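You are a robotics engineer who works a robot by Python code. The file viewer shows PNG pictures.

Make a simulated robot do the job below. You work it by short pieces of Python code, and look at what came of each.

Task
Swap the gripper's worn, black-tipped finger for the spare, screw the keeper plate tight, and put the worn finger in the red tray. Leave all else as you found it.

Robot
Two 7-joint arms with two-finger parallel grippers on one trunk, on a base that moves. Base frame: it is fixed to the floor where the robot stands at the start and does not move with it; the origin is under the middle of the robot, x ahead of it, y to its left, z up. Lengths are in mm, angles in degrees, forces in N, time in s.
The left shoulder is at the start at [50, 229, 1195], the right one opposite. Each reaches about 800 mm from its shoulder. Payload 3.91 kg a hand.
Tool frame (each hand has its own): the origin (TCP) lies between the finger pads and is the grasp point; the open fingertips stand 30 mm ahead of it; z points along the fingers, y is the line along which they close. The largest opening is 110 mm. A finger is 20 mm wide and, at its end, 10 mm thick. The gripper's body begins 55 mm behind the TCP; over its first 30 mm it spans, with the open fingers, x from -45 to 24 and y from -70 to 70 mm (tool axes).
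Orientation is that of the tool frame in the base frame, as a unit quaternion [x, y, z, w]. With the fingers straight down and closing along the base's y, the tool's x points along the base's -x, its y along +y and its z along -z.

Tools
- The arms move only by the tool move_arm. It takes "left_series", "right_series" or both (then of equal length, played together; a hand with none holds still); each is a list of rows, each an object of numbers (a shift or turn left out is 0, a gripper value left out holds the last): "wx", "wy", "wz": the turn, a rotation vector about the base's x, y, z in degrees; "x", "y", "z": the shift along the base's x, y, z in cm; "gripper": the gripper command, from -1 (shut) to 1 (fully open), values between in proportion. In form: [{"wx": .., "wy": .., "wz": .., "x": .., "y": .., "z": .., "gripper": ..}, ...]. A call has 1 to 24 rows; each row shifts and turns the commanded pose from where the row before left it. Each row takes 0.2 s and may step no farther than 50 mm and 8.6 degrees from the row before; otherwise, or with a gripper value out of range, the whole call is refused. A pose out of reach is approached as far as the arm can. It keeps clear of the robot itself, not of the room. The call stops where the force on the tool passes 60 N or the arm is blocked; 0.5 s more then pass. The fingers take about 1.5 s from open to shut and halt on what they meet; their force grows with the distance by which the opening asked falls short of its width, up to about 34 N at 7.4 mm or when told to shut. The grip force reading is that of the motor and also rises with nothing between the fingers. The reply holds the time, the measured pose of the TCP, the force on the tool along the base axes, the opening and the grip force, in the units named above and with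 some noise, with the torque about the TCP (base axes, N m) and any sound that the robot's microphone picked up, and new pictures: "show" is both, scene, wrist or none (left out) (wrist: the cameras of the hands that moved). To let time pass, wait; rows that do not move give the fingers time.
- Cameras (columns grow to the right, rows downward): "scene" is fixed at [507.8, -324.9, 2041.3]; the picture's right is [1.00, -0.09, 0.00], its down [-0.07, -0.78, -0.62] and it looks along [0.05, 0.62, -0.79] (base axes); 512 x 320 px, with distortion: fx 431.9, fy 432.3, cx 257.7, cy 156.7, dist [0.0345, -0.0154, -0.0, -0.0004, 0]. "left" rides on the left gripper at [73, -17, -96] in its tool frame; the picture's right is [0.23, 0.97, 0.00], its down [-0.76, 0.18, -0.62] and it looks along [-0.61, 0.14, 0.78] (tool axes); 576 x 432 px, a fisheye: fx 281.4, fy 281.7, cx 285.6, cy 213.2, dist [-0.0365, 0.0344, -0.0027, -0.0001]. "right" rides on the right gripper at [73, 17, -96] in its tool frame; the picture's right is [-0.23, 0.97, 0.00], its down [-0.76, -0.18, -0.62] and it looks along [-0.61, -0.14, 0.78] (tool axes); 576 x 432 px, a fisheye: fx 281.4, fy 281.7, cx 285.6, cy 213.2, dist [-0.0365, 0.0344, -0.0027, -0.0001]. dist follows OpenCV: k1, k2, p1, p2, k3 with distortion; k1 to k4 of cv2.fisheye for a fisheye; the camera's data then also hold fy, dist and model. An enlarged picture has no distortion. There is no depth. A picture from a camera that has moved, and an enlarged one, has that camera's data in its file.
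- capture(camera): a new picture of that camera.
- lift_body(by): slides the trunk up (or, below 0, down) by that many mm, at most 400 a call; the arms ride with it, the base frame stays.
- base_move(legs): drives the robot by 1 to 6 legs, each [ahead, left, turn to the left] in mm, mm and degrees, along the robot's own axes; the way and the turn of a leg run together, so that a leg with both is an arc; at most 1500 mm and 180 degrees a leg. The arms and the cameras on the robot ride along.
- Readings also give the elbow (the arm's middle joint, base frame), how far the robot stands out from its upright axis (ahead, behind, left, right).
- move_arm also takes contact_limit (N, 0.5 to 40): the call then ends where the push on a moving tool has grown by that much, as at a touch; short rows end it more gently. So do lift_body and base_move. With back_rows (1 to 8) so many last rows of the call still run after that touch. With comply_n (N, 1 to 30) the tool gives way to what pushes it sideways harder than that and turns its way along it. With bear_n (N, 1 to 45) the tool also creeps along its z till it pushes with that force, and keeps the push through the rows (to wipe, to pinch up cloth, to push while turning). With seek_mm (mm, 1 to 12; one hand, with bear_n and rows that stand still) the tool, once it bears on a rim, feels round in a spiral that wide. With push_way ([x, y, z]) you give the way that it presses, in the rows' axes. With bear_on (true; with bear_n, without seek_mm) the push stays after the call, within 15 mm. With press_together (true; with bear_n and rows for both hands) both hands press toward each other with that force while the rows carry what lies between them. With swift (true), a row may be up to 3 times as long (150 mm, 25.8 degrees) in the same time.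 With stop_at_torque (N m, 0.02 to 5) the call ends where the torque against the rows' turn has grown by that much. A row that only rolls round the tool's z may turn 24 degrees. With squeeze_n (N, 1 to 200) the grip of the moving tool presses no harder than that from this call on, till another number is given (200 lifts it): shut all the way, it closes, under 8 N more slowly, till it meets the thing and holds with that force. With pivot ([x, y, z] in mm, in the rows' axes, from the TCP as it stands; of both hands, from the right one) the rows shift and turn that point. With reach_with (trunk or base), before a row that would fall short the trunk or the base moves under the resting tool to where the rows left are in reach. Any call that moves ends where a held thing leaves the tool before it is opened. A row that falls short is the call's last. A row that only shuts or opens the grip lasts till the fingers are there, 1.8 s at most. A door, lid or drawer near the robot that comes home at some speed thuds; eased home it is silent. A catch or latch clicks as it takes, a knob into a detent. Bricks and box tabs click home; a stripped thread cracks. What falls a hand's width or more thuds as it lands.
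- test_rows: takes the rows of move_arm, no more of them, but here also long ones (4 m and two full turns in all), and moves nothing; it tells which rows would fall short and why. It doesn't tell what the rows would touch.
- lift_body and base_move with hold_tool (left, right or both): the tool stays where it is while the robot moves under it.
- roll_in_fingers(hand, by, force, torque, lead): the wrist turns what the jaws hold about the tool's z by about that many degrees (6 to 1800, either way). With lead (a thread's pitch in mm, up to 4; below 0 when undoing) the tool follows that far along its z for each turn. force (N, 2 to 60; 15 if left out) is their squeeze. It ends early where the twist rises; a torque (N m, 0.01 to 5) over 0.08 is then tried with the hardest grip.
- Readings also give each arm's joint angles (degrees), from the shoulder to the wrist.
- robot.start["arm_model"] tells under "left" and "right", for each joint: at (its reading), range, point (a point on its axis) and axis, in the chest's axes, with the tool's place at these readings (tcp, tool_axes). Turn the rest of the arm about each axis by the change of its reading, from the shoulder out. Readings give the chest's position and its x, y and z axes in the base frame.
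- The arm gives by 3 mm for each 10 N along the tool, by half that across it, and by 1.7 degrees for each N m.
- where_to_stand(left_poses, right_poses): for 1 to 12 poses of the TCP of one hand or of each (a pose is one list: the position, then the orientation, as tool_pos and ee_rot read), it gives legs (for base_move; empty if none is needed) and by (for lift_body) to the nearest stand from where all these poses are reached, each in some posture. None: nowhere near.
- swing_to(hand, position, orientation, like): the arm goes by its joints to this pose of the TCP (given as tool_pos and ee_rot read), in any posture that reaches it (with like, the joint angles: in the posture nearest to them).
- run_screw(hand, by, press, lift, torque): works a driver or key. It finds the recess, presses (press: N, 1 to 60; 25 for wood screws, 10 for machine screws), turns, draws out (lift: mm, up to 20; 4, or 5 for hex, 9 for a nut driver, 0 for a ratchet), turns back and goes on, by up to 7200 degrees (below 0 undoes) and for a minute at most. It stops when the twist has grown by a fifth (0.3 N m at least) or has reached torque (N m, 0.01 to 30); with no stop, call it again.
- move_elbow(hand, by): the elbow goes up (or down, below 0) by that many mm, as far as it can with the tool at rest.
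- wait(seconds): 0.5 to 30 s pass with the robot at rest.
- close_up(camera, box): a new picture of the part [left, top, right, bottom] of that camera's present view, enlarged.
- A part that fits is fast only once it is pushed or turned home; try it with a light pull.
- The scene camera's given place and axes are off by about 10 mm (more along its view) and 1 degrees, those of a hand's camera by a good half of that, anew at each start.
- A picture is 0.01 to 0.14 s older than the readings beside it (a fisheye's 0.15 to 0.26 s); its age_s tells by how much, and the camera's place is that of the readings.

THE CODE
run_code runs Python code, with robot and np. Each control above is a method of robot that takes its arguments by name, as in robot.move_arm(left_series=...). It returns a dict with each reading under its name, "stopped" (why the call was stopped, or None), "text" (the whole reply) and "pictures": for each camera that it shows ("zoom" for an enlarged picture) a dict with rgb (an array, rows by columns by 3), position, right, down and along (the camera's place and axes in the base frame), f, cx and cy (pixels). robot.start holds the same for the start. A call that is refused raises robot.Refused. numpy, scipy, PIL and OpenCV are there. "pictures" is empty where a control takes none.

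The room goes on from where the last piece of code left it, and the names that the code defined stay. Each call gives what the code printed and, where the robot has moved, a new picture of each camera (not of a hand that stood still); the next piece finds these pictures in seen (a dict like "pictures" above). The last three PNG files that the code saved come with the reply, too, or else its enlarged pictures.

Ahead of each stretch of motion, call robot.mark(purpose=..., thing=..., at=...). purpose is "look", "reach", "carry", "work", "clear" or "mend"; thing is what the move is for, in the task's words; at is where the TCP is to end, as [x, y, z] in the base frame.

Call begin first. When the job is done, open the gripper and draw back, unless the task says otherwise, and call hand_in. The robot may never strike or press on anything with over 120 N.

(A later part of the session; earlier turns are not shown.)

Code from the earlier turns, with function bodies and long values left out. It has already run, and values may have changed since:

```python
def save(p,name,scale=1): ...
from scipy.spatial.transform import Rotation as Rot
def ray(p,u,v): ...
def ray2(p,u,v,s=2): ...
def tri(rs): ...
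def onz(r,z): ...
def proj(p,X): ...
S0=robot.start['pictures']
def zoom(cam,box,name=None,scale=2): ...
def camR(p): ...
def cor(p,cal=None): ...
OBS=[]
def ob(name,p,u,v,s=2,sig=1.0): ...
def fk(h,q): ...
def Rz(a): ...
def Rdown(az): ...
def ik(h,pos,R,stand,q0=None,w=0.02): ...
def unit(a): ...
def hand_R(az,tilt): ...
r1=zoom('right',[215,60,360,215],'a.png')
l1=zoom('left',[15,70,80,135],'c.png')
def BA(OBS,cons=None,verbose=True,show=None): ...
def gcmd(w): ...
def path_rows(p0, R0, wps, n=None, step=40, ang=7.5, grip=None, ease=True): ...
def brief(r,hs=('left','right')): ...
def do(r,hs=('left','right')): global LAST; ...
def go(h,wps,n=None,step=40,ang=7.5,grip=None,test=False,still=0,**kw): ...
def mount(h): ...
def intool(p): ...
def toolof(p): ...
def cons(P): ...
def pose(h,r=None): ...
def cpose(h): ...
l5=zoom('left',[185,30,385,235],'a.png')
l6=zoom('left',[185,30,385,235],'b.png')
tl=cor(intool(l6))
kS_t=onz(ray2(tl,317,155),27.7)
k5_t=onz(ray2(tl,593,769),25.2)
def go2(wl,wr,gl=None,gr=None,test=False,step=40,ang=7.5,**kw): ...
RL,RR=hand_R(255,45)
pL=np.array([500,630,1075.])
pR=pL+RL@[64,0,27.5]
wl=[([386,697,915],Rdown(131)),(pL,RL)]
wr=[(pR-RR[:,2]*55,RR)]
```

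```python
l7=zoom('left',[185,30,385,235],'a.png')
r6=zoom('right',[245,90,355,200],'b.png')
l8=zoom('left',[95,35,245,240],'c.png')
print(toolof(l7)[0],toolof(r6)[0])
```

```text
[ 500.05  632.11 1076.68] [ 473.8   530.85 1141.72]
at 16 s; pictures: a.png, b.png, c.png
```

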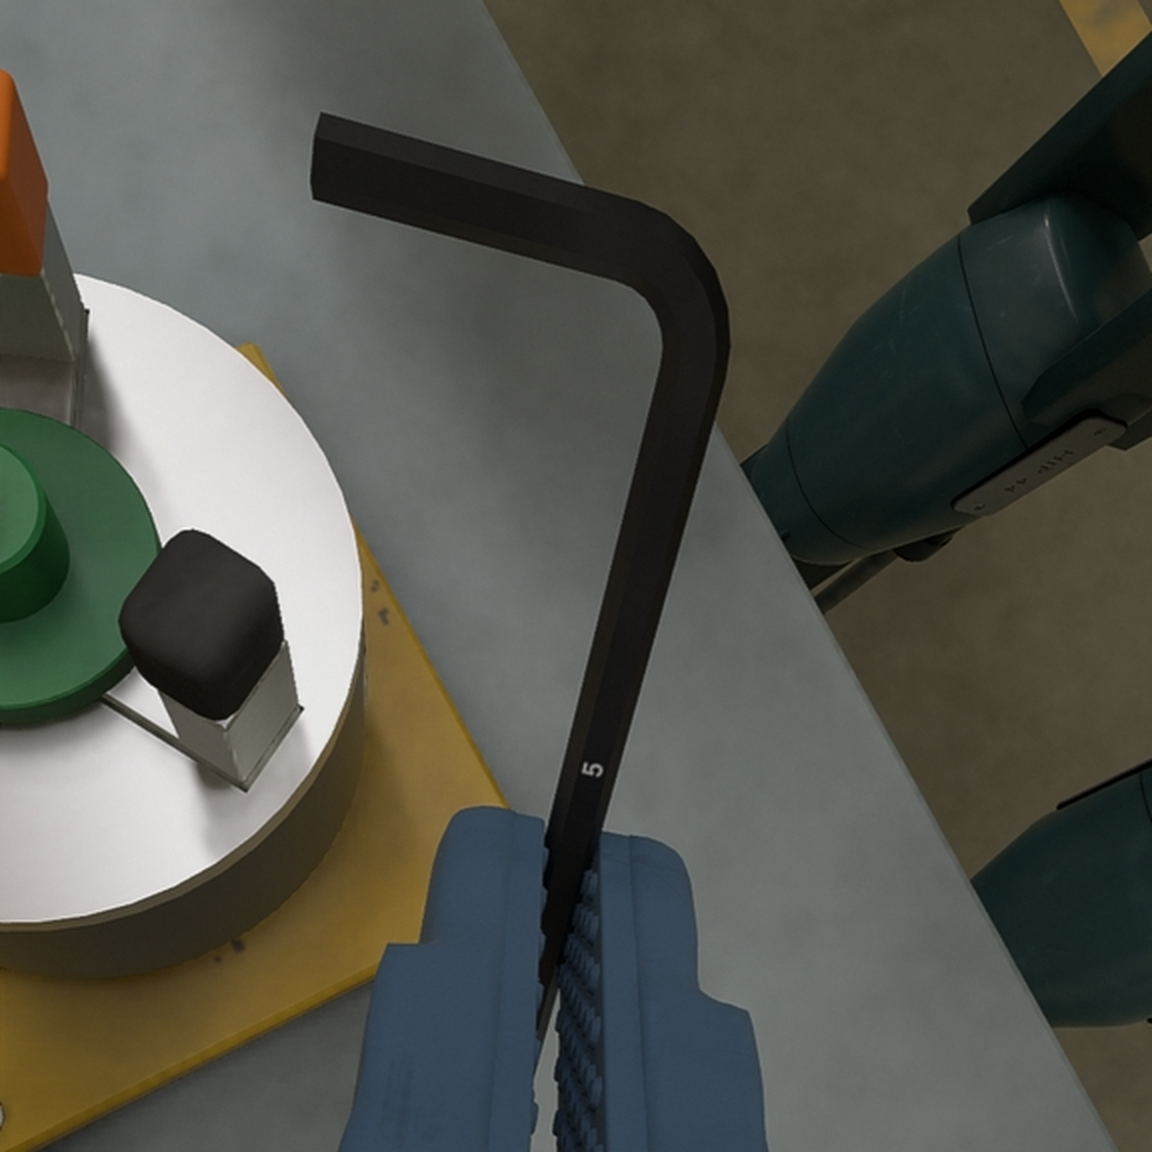

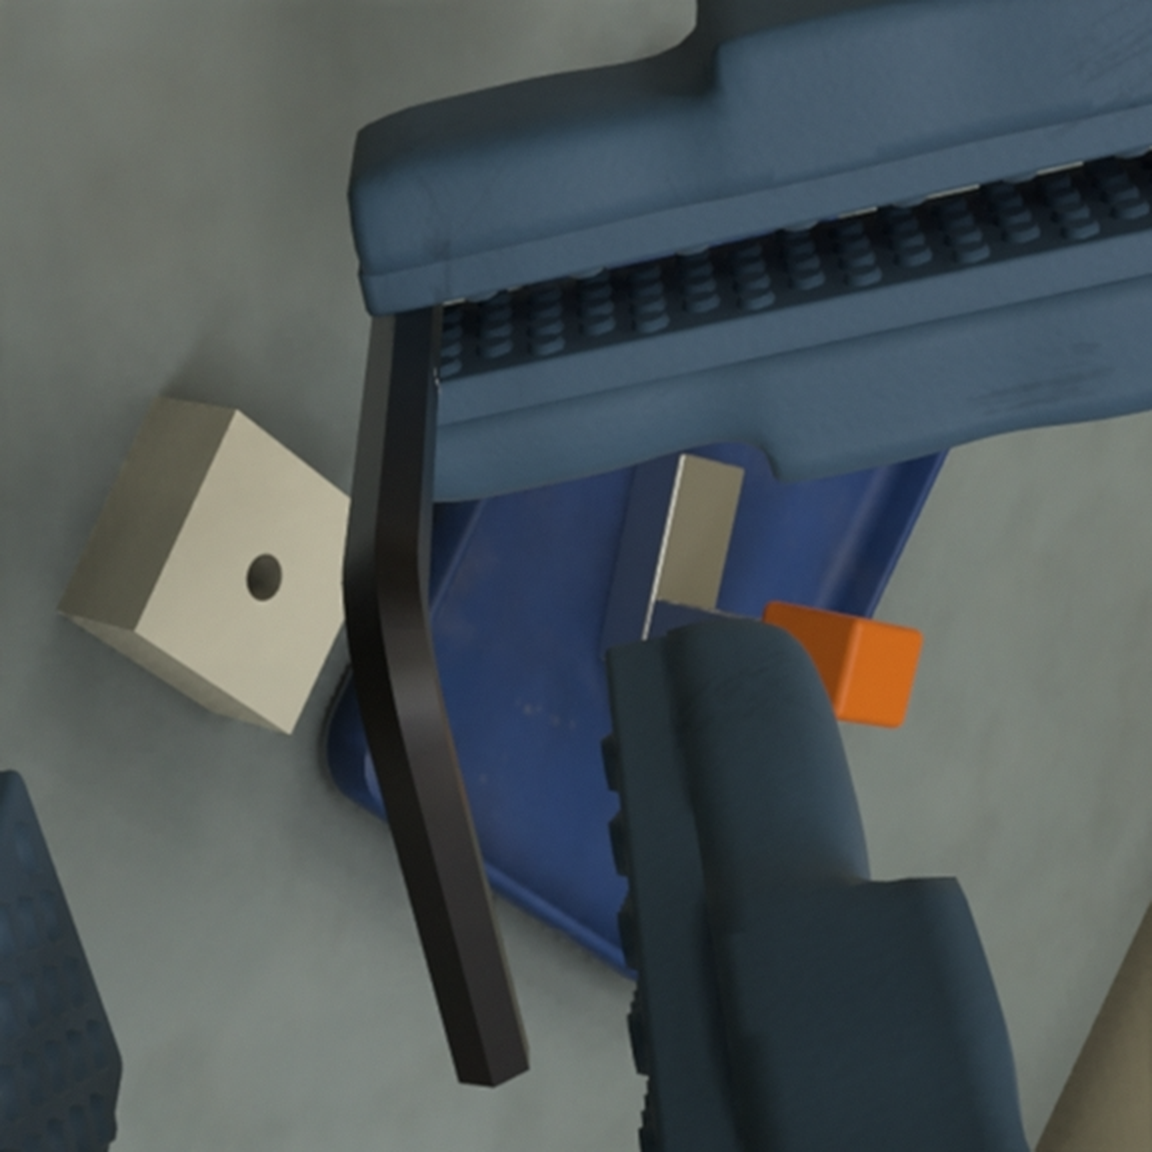

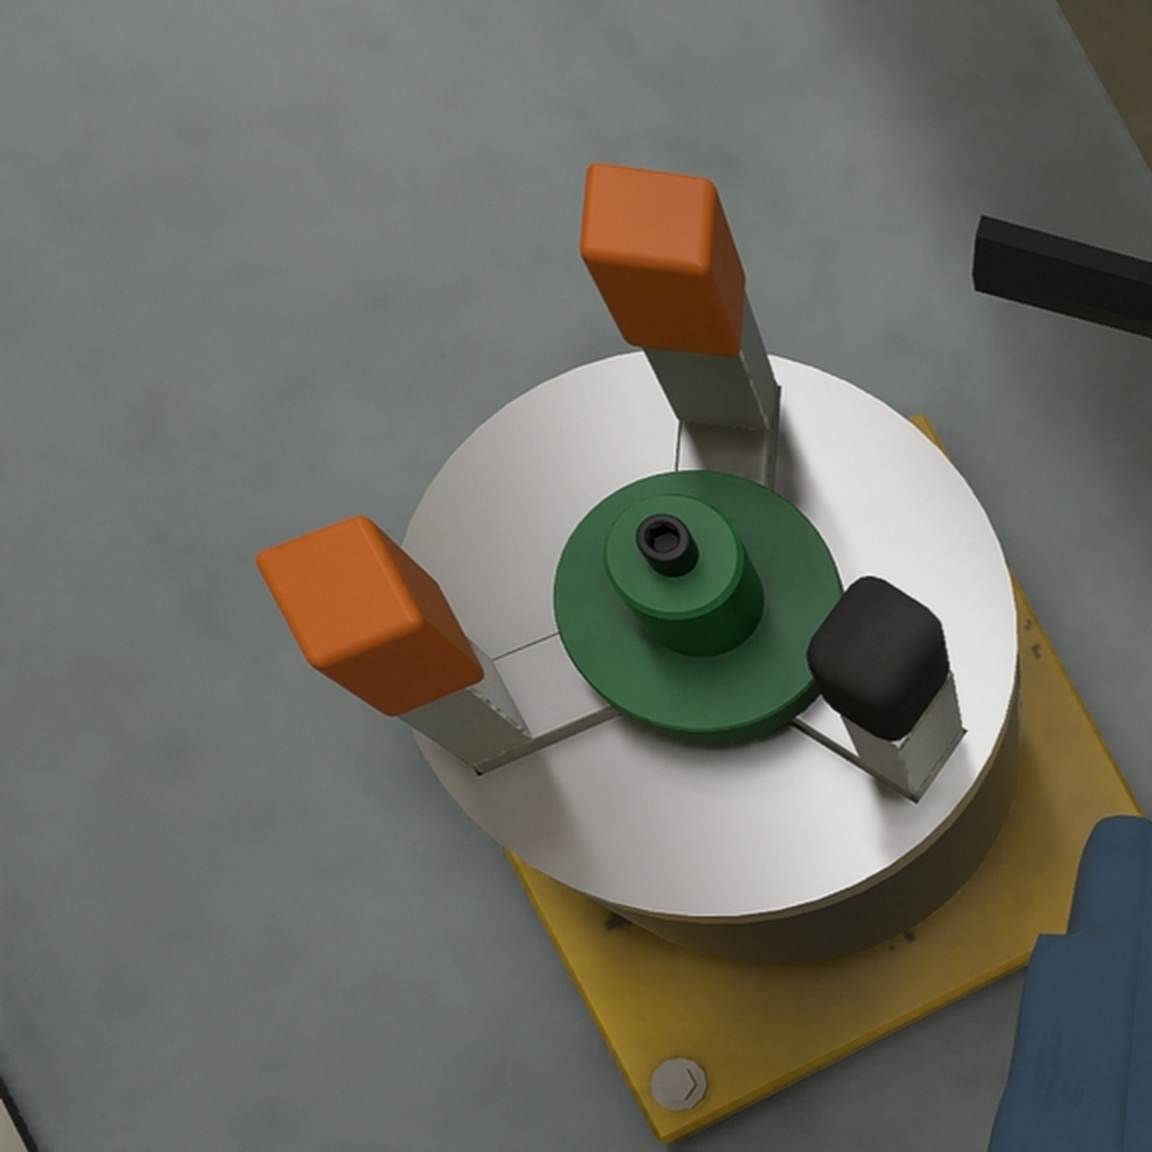

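```python
for p,tp in [(l6,[384.3,698,880]),(S0['left'],robot.start['left_tool_pos']),(S0['right'],robot.start['right_tool_pos']),(r1,[482.1,511,1195.7]),(l1,[197.2,1102.7,1142.8])]:
    print(toolof(p)[1].T@(p['position']-np.array(tp)))
print(cpose('left')[0],cpose('right')[0])
ob('scr',l8,662,537);ob('o1',l8,650,215,sig=1.5);ob('o2',l8,337,589,sig=1.5);ob('pw1',l8,968,731);ob('pw2',l8,917,803);ob('pa1',l8,781,386);ob('pb2',l8,477,777);ob('b4',l8,676,1083)
ob('blk',r6,264,577);ob('bc2',r6,237,409);ob('bc1',r6,136,630);ob('bc4',r6,290,734);ob('spd',r6,683,456);ob('spe',r6,745,468);ob('sp',r6,884,674,sig=2)
ob('hS',l7,318,156,sig=2);ob('hS',r6,492,1072,sig=3)
cons1=cons
def cons(P): return cons1(P)+[(P['kL'][2]-852.5)/.3]
CAL,P,s=BA(OBS,cons,show=['hS','k5','kL','kS','scr','blk','sp','spc','spd','spe','pw1','pw2','o1'])
pl,Rl=cpose('left');pr,Rr=cpose('right')
print(Rl.T@(P['hS']-pl),Rr.T@(P['hS']-pr)); print(np.round(Rr.T@Rl,4).tolist())
print(Rr.T@(pl+Rl@[64.5,0,27.5]-pr))
```

```text
[ 72.75 -17.38 -96.15]
[ 72.83 -15.89 -95.57]
[ 71.37  17.2  -95.82]
[ 73.32  17.13 -96.84]
[ 72.01 -16.39 -94.61]
[ 500.05  632.11 1076.68] [ 473.8   530.85 1141.72]
cost 38.288702889863934
scene [-0.1  -0.45  0.29 -4.42  2.53 -5.74] [0.13 0.13 0.12 2.72 2.71 2.82]
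left [ 0.23 -0.2   0.16  3.86 -2.6  -1.3 ] [0.12 0.08 0.08 0.44 0.56 0.5 ]
right [ 0.3  -0.1  -0.74  3.75  3.65 -0.26] [0.1  0.09 0.07 0.58 0.56 0.5 ]
blk [624.14 691.15 872.23] [0.6  0.56 0.59]
hS [ 514.66  560.1  1102.28] [0.5  0.56 0.66]
k5 [372.34 713.05 854.95] [0.41 0.45 0.32]
kL [402.31 676.45 852.47] [0.41 0.45 0.28]
kS [318.36 726.91 852.38] [0.44 0.48 0.38]
o1 [ 570.95  470.59 1003.58] [0.57 0.57 0.61]
pw1 [524.78 546.62 948.25] [0.42 0.42 0.62]
pw2 [537.15 562.98 948.27] [0.44 0.42 0.63]
scr [577.5  519.65 983.54] [0.46 0.43 0.55]
sp [706.16 771.36 918.83] [1.05 0.99 0.93]
spc [705.59 760.   867.48] [0.86 0.96 0.77]
spd [676.76 788.49 867.46] [0.78 0.74 0.75]
spe [690.62 801.69 867.49] [0.83 0.76 0.76]
worst [('kS', np.int64(76), np.float64(1.3)), ('b4', np.int64(95), np.float64(1.3)), ('sp', np.int64(30), np.float64(1.3)), ('pw1', np.int64(91), np.float64(1.2))]
[ 64.52 -32.45  28.95] [-31.87  -0.24  55.35]
[[0.0003, 0.9999, -0.0122], [-0.0007, -0.0122, -0.9999], [-1.0, 0.0003, 0.0007]]
[ 0.59  0.81 55.38]
at 16 s; pictures: none, as the robot has not moved
```

```python
def pose(h,r=None):
    if r is not None: return np.array(r[h+'_tool_pos'],float),Rot.from_quat(r[h+'_ee_rot']).as_matrix()
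    return cpose(h)
pr,Rr=pose('right'); tgt=pr+Rr@[-3.2,0.2,60]
robot.mark(purpose='reach',thing='hex key',at=tgt.tolist())
go('right',[(tgt,Rr)],step=20,grip=18,test=True)
r=go('right',[(tgt,Rr)],step=16,grip=18)
r7=zoom('right',[200,100,380,280],'a.png'); l9=zoom('left',[185,0,385,200],'b.png')
```

```text
4 every row is in reach
t 17.0 stopped None
right [ 486.7  570.2 1098.9] az 164.91 z [0.1847, 0.6789, -0.7106] F [0.1, 0.8, 0.6] M [0.0, 0.0, 0.01] w 18.0 g 0.1 q [87.0, 21.0, -79.0, 123.0, -116.0, 65.0, -48.0]
  > right joints allow a turn about the tool's z of: [260.0, -210.0]
chest [146.1, 407.1, 1194.7]
at 17 s; pictures: scene, right, a.png, b.png
```

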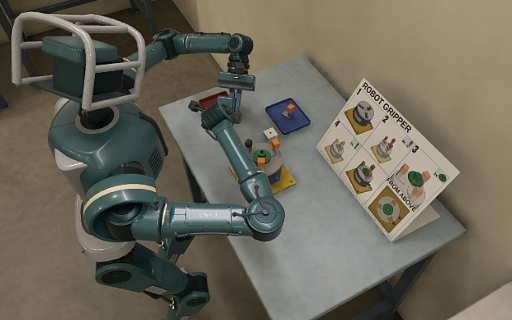

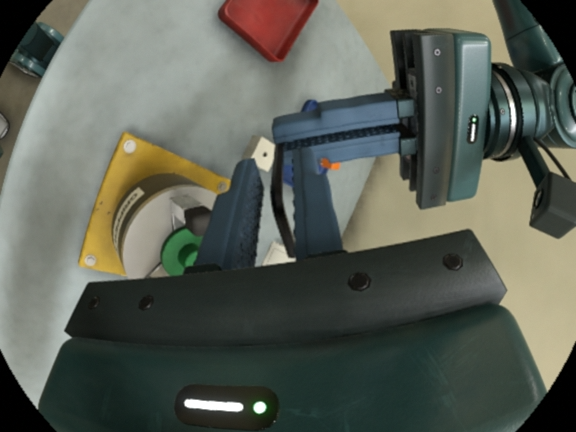

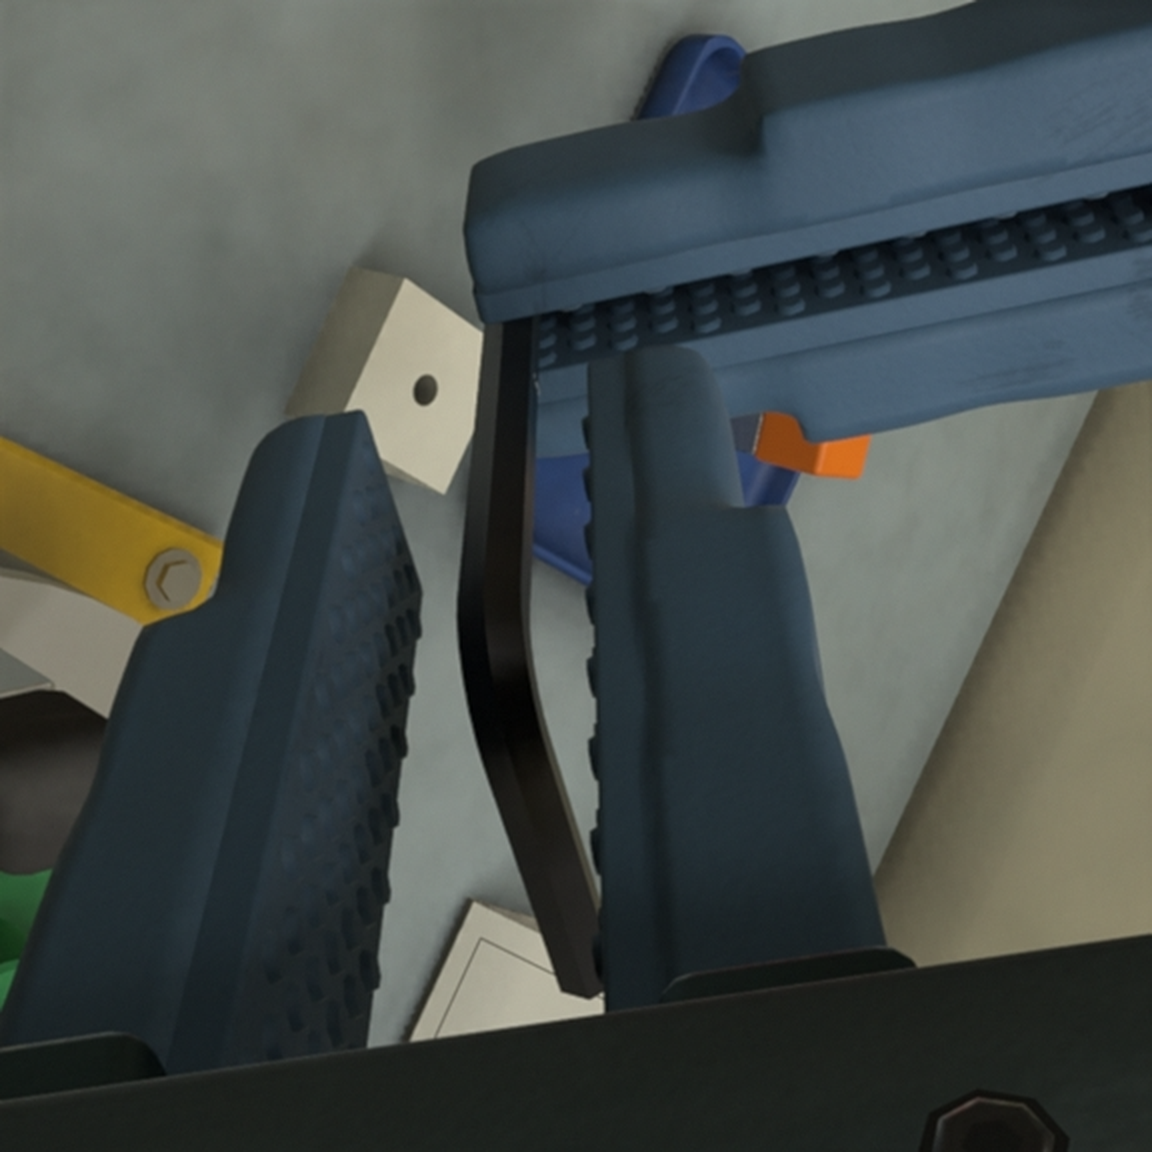

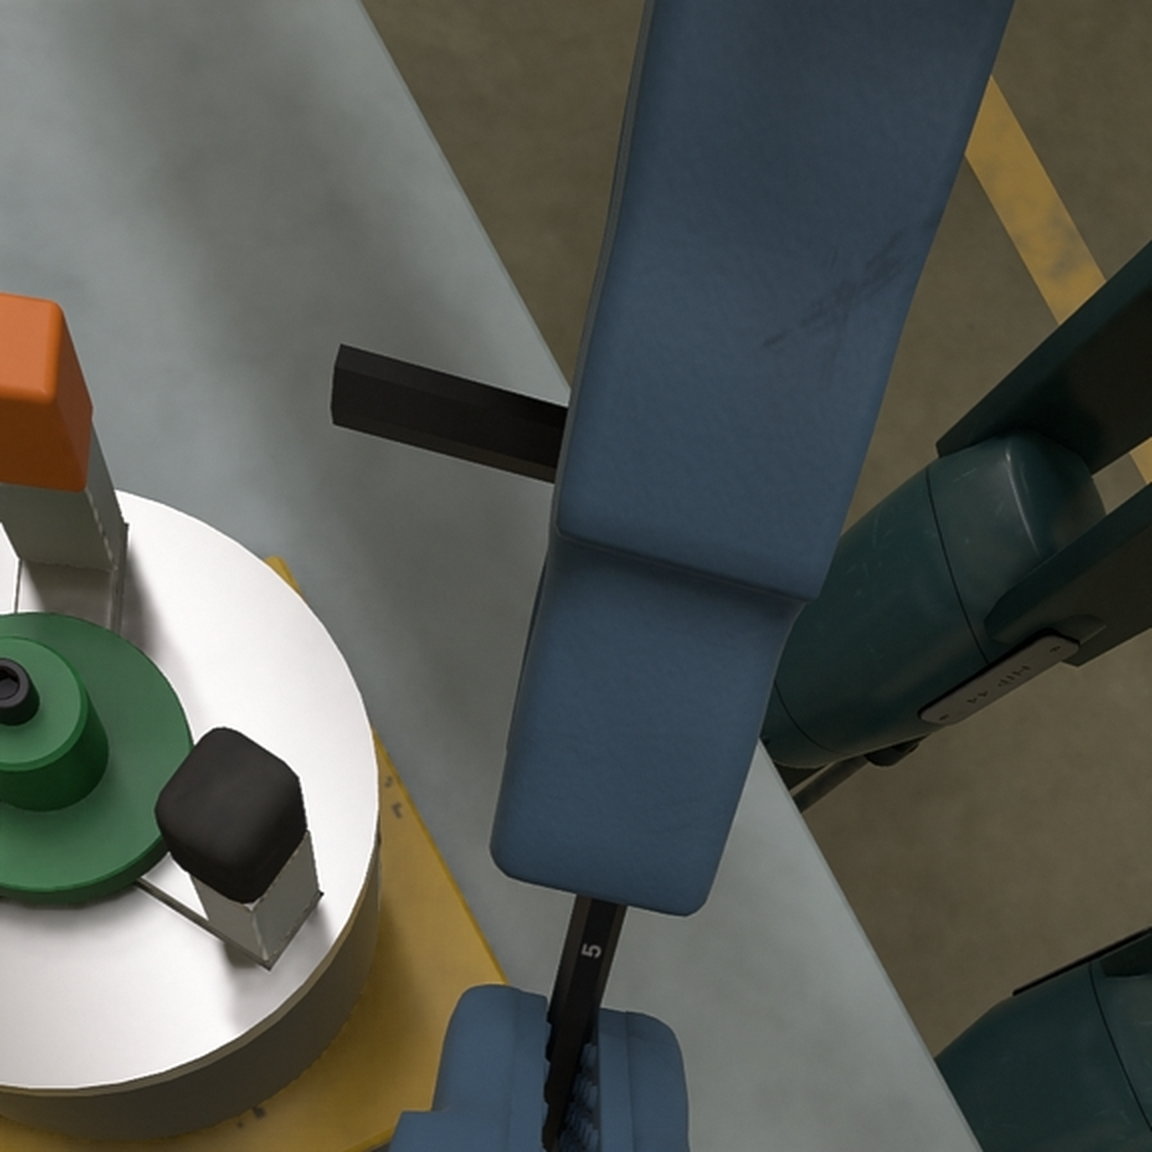

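```python
def onplane(r,ax,val):
    o,d=r; return o+d*(val-o[ax])/d[ax]
pl,Rl=pose('left');pr,Rr=pose('right')
print(Rr.T@(pl+Rl@[64.5,0,27.7]-pr), Rr.T@(pl+Rl@[64.5,-32.8,28.5]-pr), np.round(Rr.T@Rl,4).tolist())
t=cor(intool(r7))
for uv in [(509,340),(504,450),(495,580)]: print(onplane(ray2(t,*uv),0,4))
print(onplane(ray2(t,584,980),2,-4.5))
t=cor(intool(l9))
for uv in [(491,850),(712,895),(570,385),(600,902)]: print(onplane(ray2(t,*uv),2,12))
```

```text
[ 4.    0.3  -4.08] [-28.8   -0.44  -3.83] [[-0.0077, 1.0, -0.0019], [-0.0006, -0.0019, -1.0], [-1.0, -0.0077, 0.0006]]
[ 4.    0.28 50.95]
[ 4.    0.46 28.45]
[4.   0.38 7.64]
[-28.46   0.53  -4.5 ]
[ 33.61 -12.65  12.  ]
[33.96  8.68 12.  ]
[ 70.02 -13.23  12.  ]
[30.89 -1.57 12.  ]
at 17 s; pictures: none, as the robot has not moved
```

```python
HAND=(pose('left'),pose('right'))
r=do(robot.move_arm(right_series=[dict(gripper=-1)]))
if r['right_grasp_force']>25 and r['right_gripper_width']>2:
    robot.mark(purpose='clear',thing='hex key',at=pl.tolist())
    r=do(robot.move_arm(left_series=[dict(gripper=gcmd(24))]))
r8=zoom('right',[220,90,350,240],'a.png')
```

```text
t 17.7 stopped None
left [ 500.9  630.  1075.4] az 255.23 z [-0.1781, -0.6876, -0.7039] F [0.1, -0.2, -0.2] M [0.01, -0.02, -0.03] w 4.5 g 34.3 q [65.0, 51.0, -54.0, 104.0, 120.0, -90.0, 117.0]
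right [ 486.8  570.3 1099.1] az 164.80 z [0.1858, 0.6804, -0.7089] F [0.0, 0.9, 0.9] M [0.05, -0.01, 0.0] w 4.5 g 33.8 q [87.0, 21.0, -79.0, 123.0, -116.0, 65.0, -47.0]
  > left_mean force: [-0.58, -0.33, -0.83]
  > right_mean force: [0.31, 0.26, 0.44]
  > right joints allow a turn about the tool's z of: [260.0, -210.0]
chest [146.2, 407.1, 1194.7]
t 18.5 stopped None
left [ 501.   630.1 1075.5] az 255.23 z [-0.1781, -0.6876, -0.7039] F [0.3, 0.5, 1.0] M [0.02, 0.0, 0.02] w 24.4 g 0.0 q [65.0, 51.0, -54.0, 104.0, 120.0, -90.0, 117.0]
right [ 486.6  569.9 1099.3] az 164.81 z [0.1854, 0.6786, -0.7107] F [0.8, 0.0, 0.1] M [-0.01, -0.02, -0.01] w 4.4 g 34.1 q [87.0, 21.0, -79.0, 123.0, -116.0, 66.0, -47.0]
  > left_mean force: [-0.38, -0.25, -0.44]
  > right_mean force: [0.15, 0.51, 0.25]
  > left joints allow a turn about the tool's z of: [290.0, -60.0]
chest [146.1, 407.1, 1194.7]
at 19 s; pictures: scene, right, left, a.png
```

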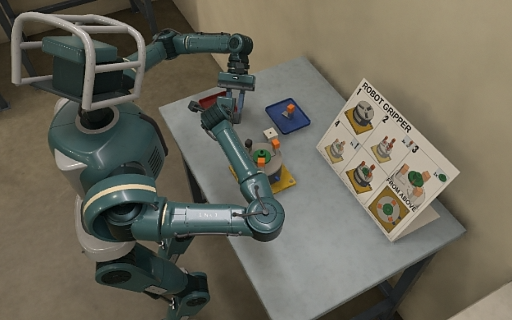

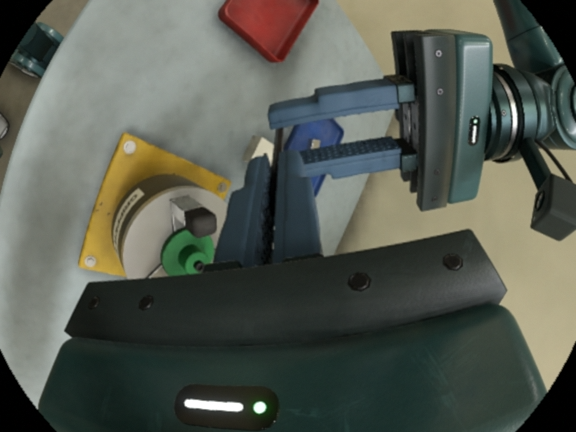

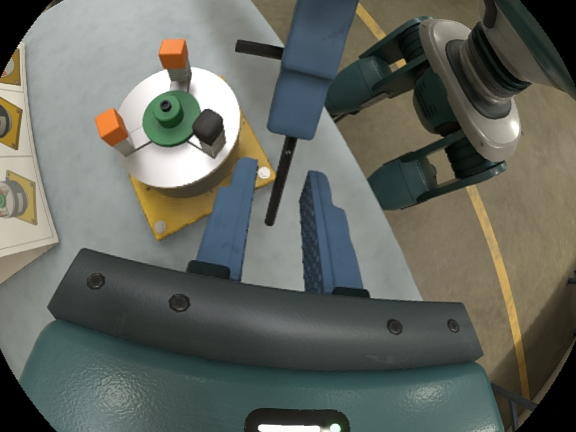

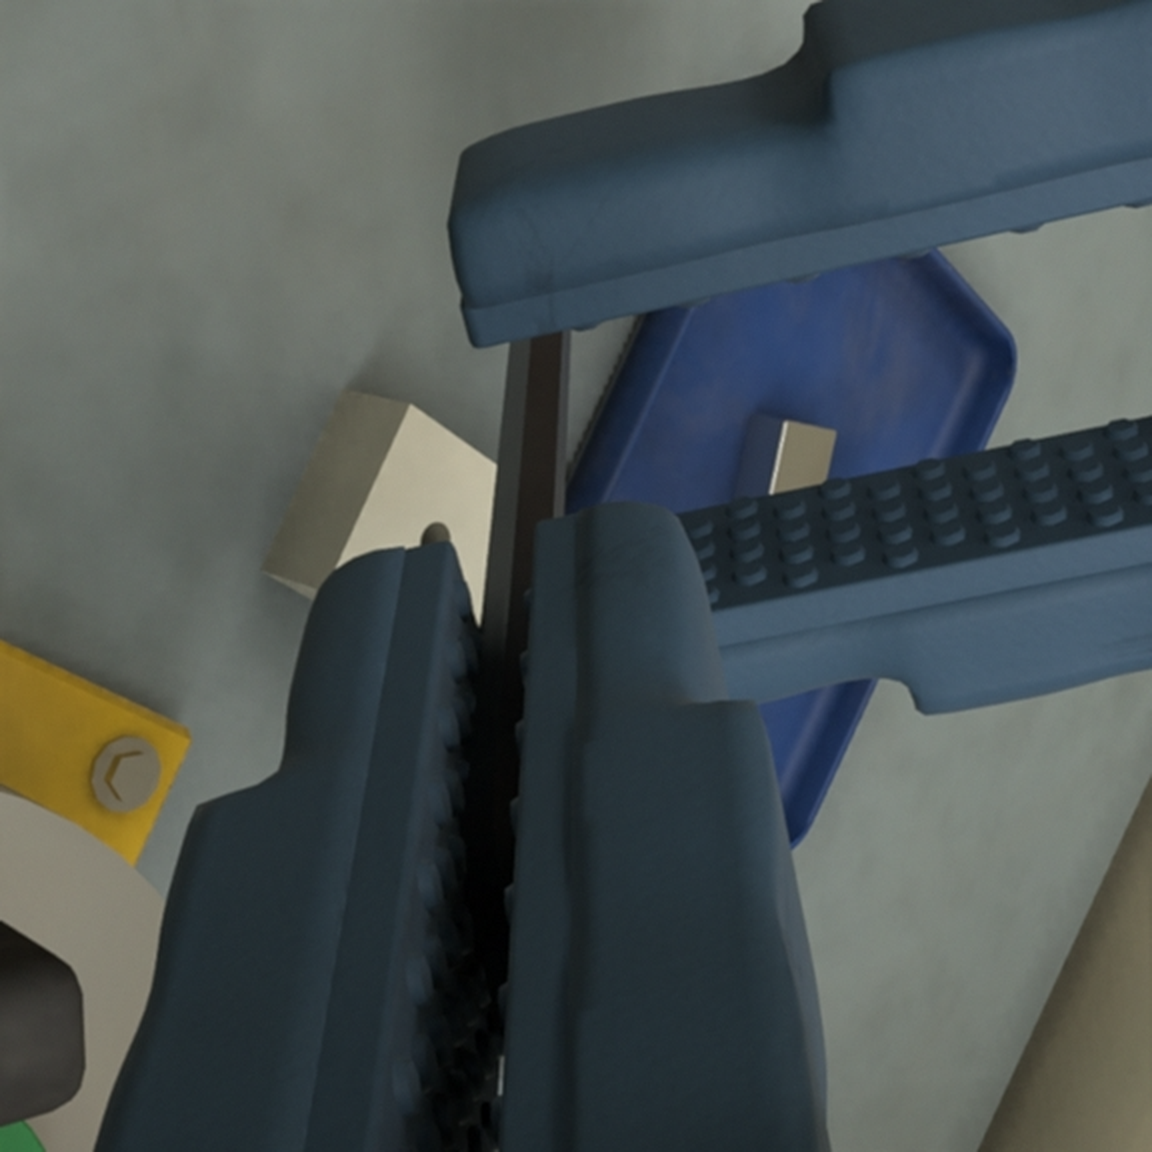

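```python
TIP=np.array([4.7,0,88.2]); KA=unit([0.0077,0,1])
def Rkey(az):
    # tool orientation with the key's long arm straight down
    c=Rot.align_vectors([[0,0,1]],[KA])[0].as_matrix()
    return Rdown(az)@c
def keypose(tip,az): R=Rkey(az); return (np.array(tip)-R@TIP,R)
SCR=P['scr'].copy()
pl,Rl=pose('left');pr,Rr=pose('right')
wl=[(pl-Rl[:,2]*45,Rl),([590,730,1110],Rdown(160))]
wr=[keypose(SCR+[-4,6,42],151),keypose(SCR+[0,0,9],151)]
L=path_rows(pl,Rl,wl,grip=24); R_=[{}]*2+path_rows(pr,Rr,wr,n=len(L)-2,step=20)
print(len(L),robot.test_rows(left_series=L,right_series=R_)['text'])
# clearance check
def play(p,R,rows):
    out=[]
    for w in rows:
        p=p+10*np.array([w.get(k,0) for k in 'xyz']); R=Rot.from_rotvec(np.radians([w.get(k,0) for k in('wx','wy','wz')])).as_matrix()@R; out.append((p,R))
    return out
def box(a,b,n=6): return np.array(np.meshgrid(*[np.linspace(a[i],b[i],n) for i in range(3)])).reshape(3,-1).T
def hull(h,key=False):
    s=-1 if h=='left' else 1
    B=[box([-10,-30,-55],[10,30,30]),box([-30,-72,-105],[30,72,-55],8),box([-75,-22,-125],[-30,22,-70]),box([50,s*17-25,-135],[105,s*17+25,-85]),box([-45,-45,-235],[45,45,-105])]
    if key: B.append(box([4,0,30],[5,0,89]))
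    return np.vstack(B)
from scipy.spatial import cKDTree
def clear(L,R_):
    return [round(cKDTree(hull('left')@a[1].T+a[0]).query(hull('right',1)@b[1].T+b[0])[0].min()) for a,b in zip(play(*pose('left'),L),play(*pose('right'),R_))]
print(clear(L,R_)); print([ (p+R@TIP).round().tolist() for p,R in play(pr,Rr,R_)])
```

```text
15 every row is in reach
[22, 29, 35, 40, 47, 54, 58, 51, 44, 41, 45, 49, 51, 54, 57]
[[500.0, 631.0, 1037.0], [500.0, 631.0, 1037.0], [508.0, 621.0, 1034.0], [516.0, 612.0, 1031.0], [524.0, 602.0, 1029.0], [531.0, 592.0, 1027.0], [539.0, 581.0, 1026.0], [546.0, 571.0, 1025.0], [553.0, 560.0, 1024.0], [559.0, 550.0, 1024.0], [566.0, 539.0, 1024.0], [572.0, 528.0, 1025.0], [575.0, 524.0, 1016.0], [576.0, 522.0, 1004.0], [578.0, 520.0, 993.0]]
at 19 s; pictures: scene
```

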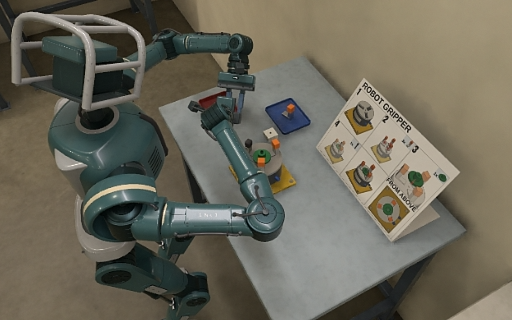

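```python
robot.mark(purpose='carry',thing='hex key',at=wr[-1][0].tolist())
r=do(robot.move_arm(left_series=L,right_series=R_))
def cap(cam):
    p=robot.capture(camera=cam)['pictures'][cam]; p['cam']=cam; return p
def look(cam,X,half=35,name=None,scale=2):
    p=cap(cam); u,v=proj(cor(p),np.array(X,float))[0]; H,W=p['rgb'].shape[:2]
    b=[max(0,u-half),max(0,v-half),min(W,u+half),min(H,v+half)]
    return zoom(cam,b,name,scale)
r9=look('right',SCR+[0,0,5],35,'a.png'); l10=look('left',SCR+[0,0,25],45,'b.png')
pr,Rr=pose('right'); print(pr+Rr@TIP,(Rr@KA).tolist())
```

```text
t 21.9 stopped None
left [ 591.3  729.2 1109.1] az 159.61 z [-0.002, 0.0004, -1.0] F [0.7, 0.3, 0.0] M [0.0, 0.02, 0.0] w 24.4 g 0.1 q [99.0, 43.0, -84.0, 89.0, 97.0, -102.0, 15.0]
right [ 580.3  517.3 1079.5] az 150.57 z [0.0044, 0.0009, -1.0] F [0.6, -0.8, -0.4] M [-0.02, 0.02, 0.02] w 4.4 g 34.0 q [96.0, 11.0, -85.0, 86.0, -84.0, 97.0, -62.0]
  > left joints allow a turn about the tool's z of: [180.0, -160.0]
  > right joints allow a turn about the tool's z of: [270.0, -110.0]
chest [146.1, 407.0, 1195.1]
[578.39 519.77 991.03] [0.0009098373115424039, 0.00511891791597808, -0.9999864843463817]
at 22 s; pictures: scene, right, left, a.png, b.png
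```

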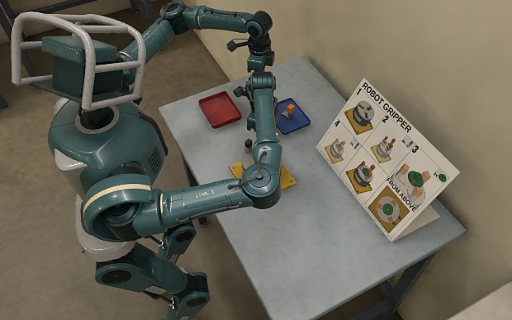

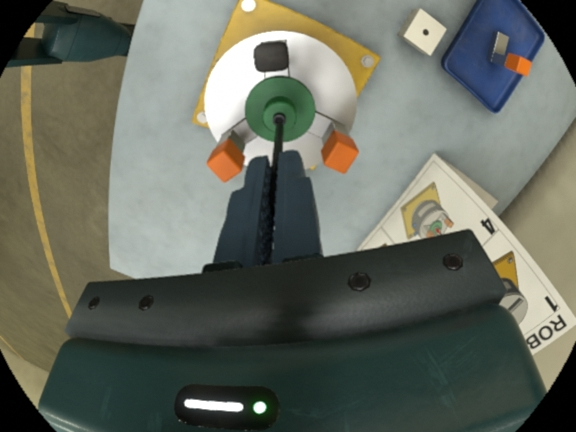

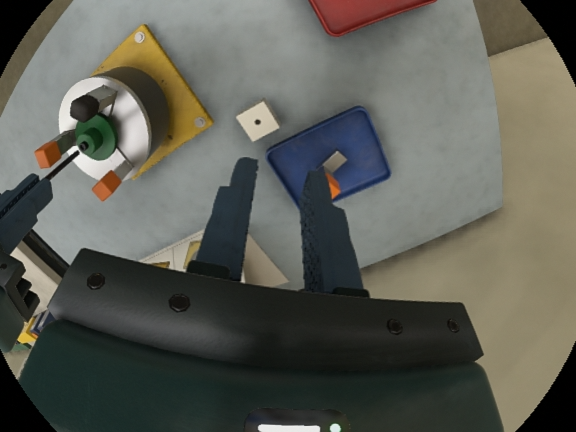

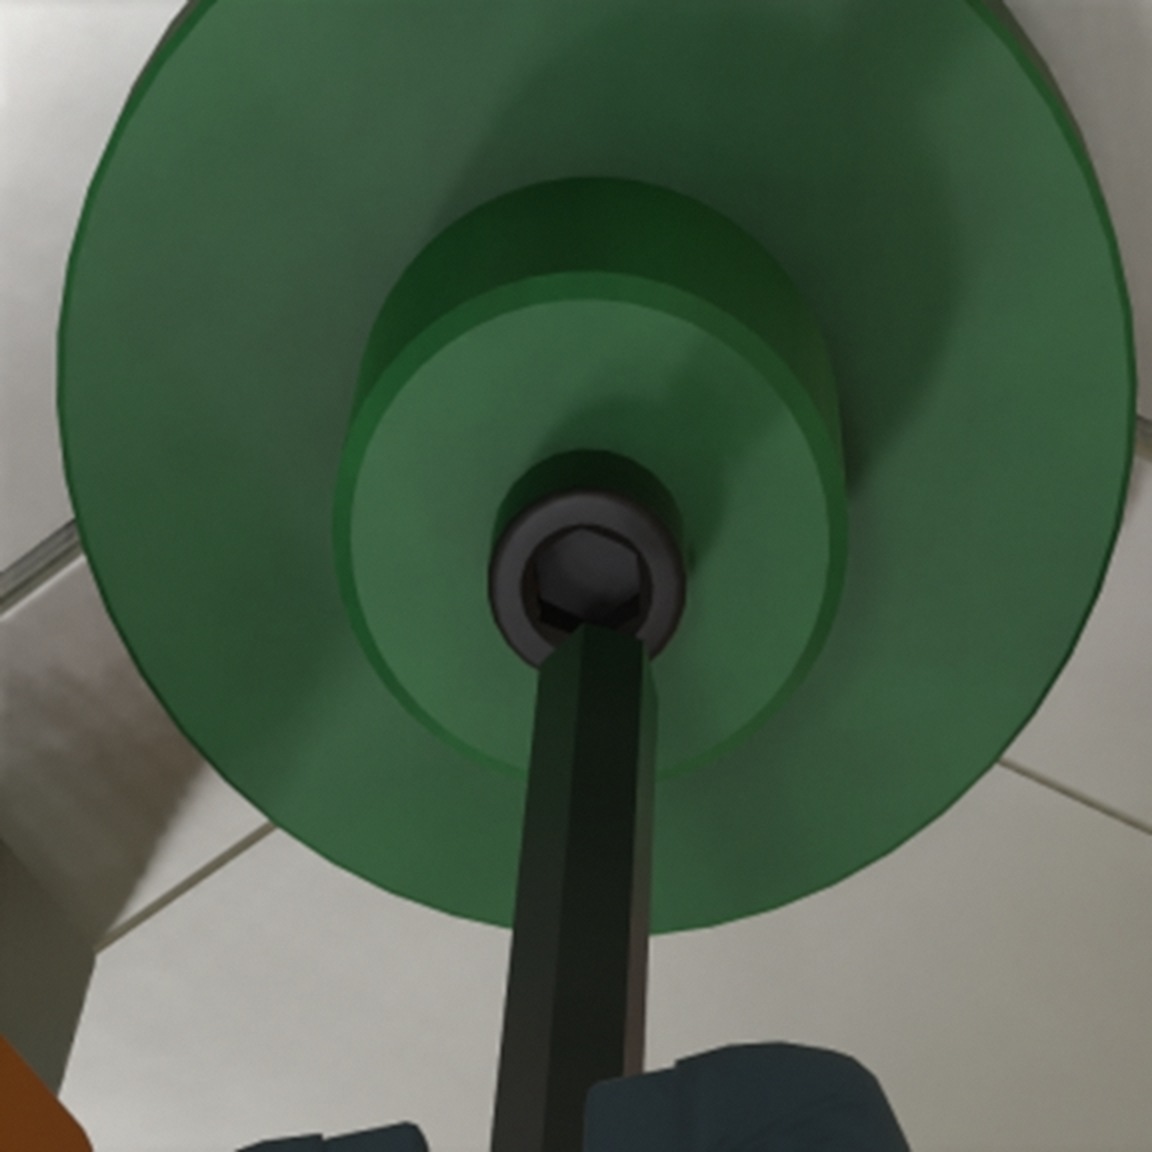

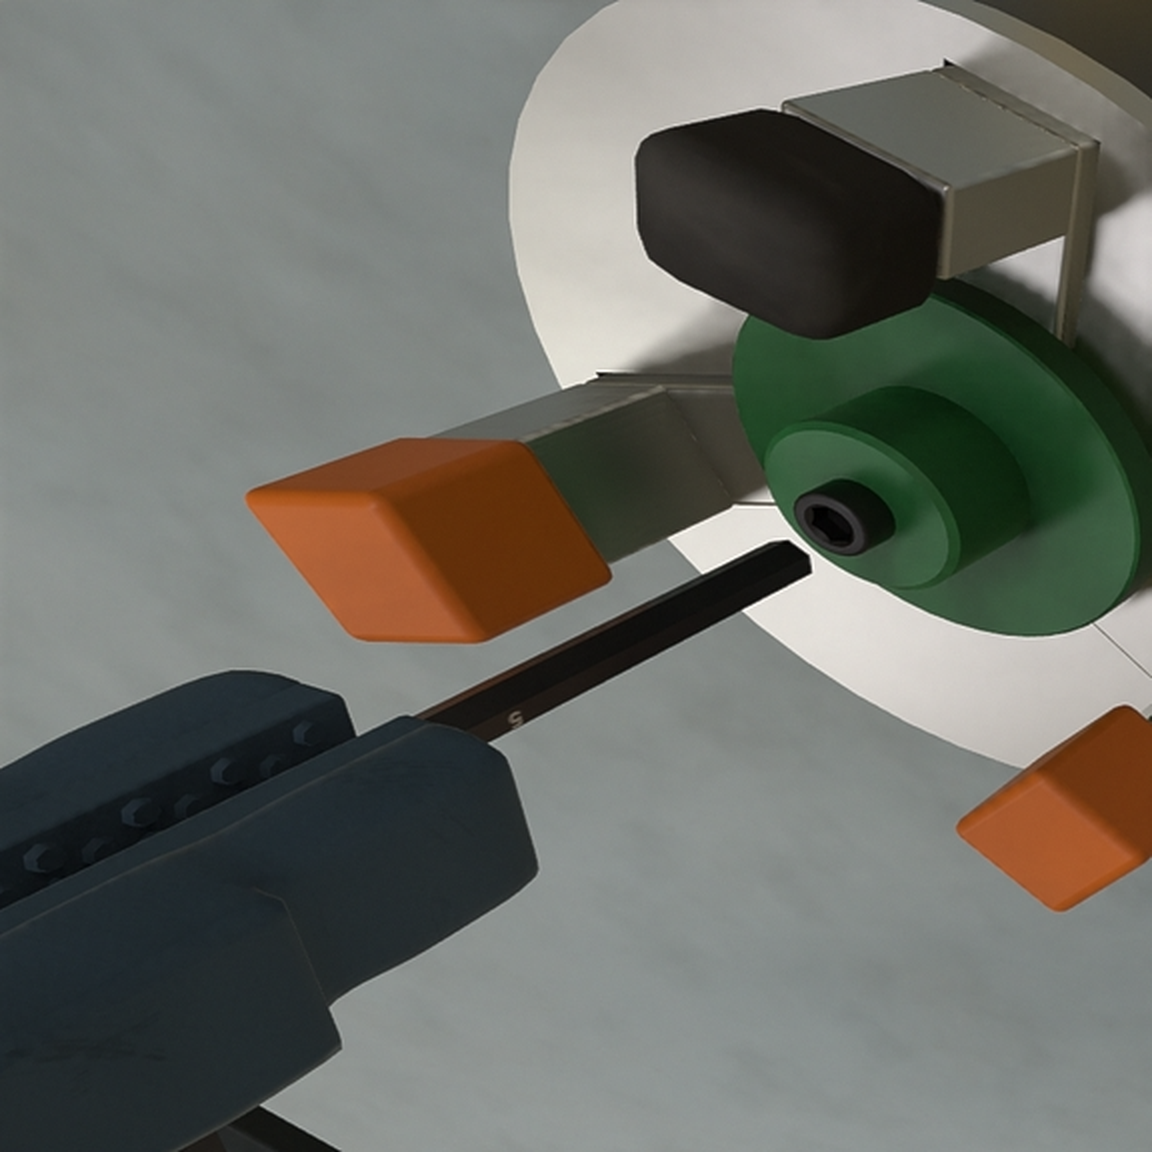

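```python
def tri2(a,uva,b,uvb): return tri([ray2(cor(a),*uva),ray2(cor(b),*uvb)])
S_,e1=tri2(r9,(587,587),l10,(829,522)); T_,e2=tri2(r9,(599,677),l10,(792,557)); print(S_,e1,T_,e2,T_-S_, Rr.T@(T_-pr))
r10=zoom('right',[470,15,545,90],'a.png'); l11=zoom('left',[225,90,365,205],'b.png'); r11=zoom('right',[190,0,390,190],'c.png')
```

```text
[576.38 517.42 977.52] [3.14, 3.14] [577.95 517.2  986.41] [2.95, 2.95] [ 1.56 -0.22  8.88] [ 3.85 -2.48 92.82]
at 22 s; pictures: a.png, b.png, c.png
```

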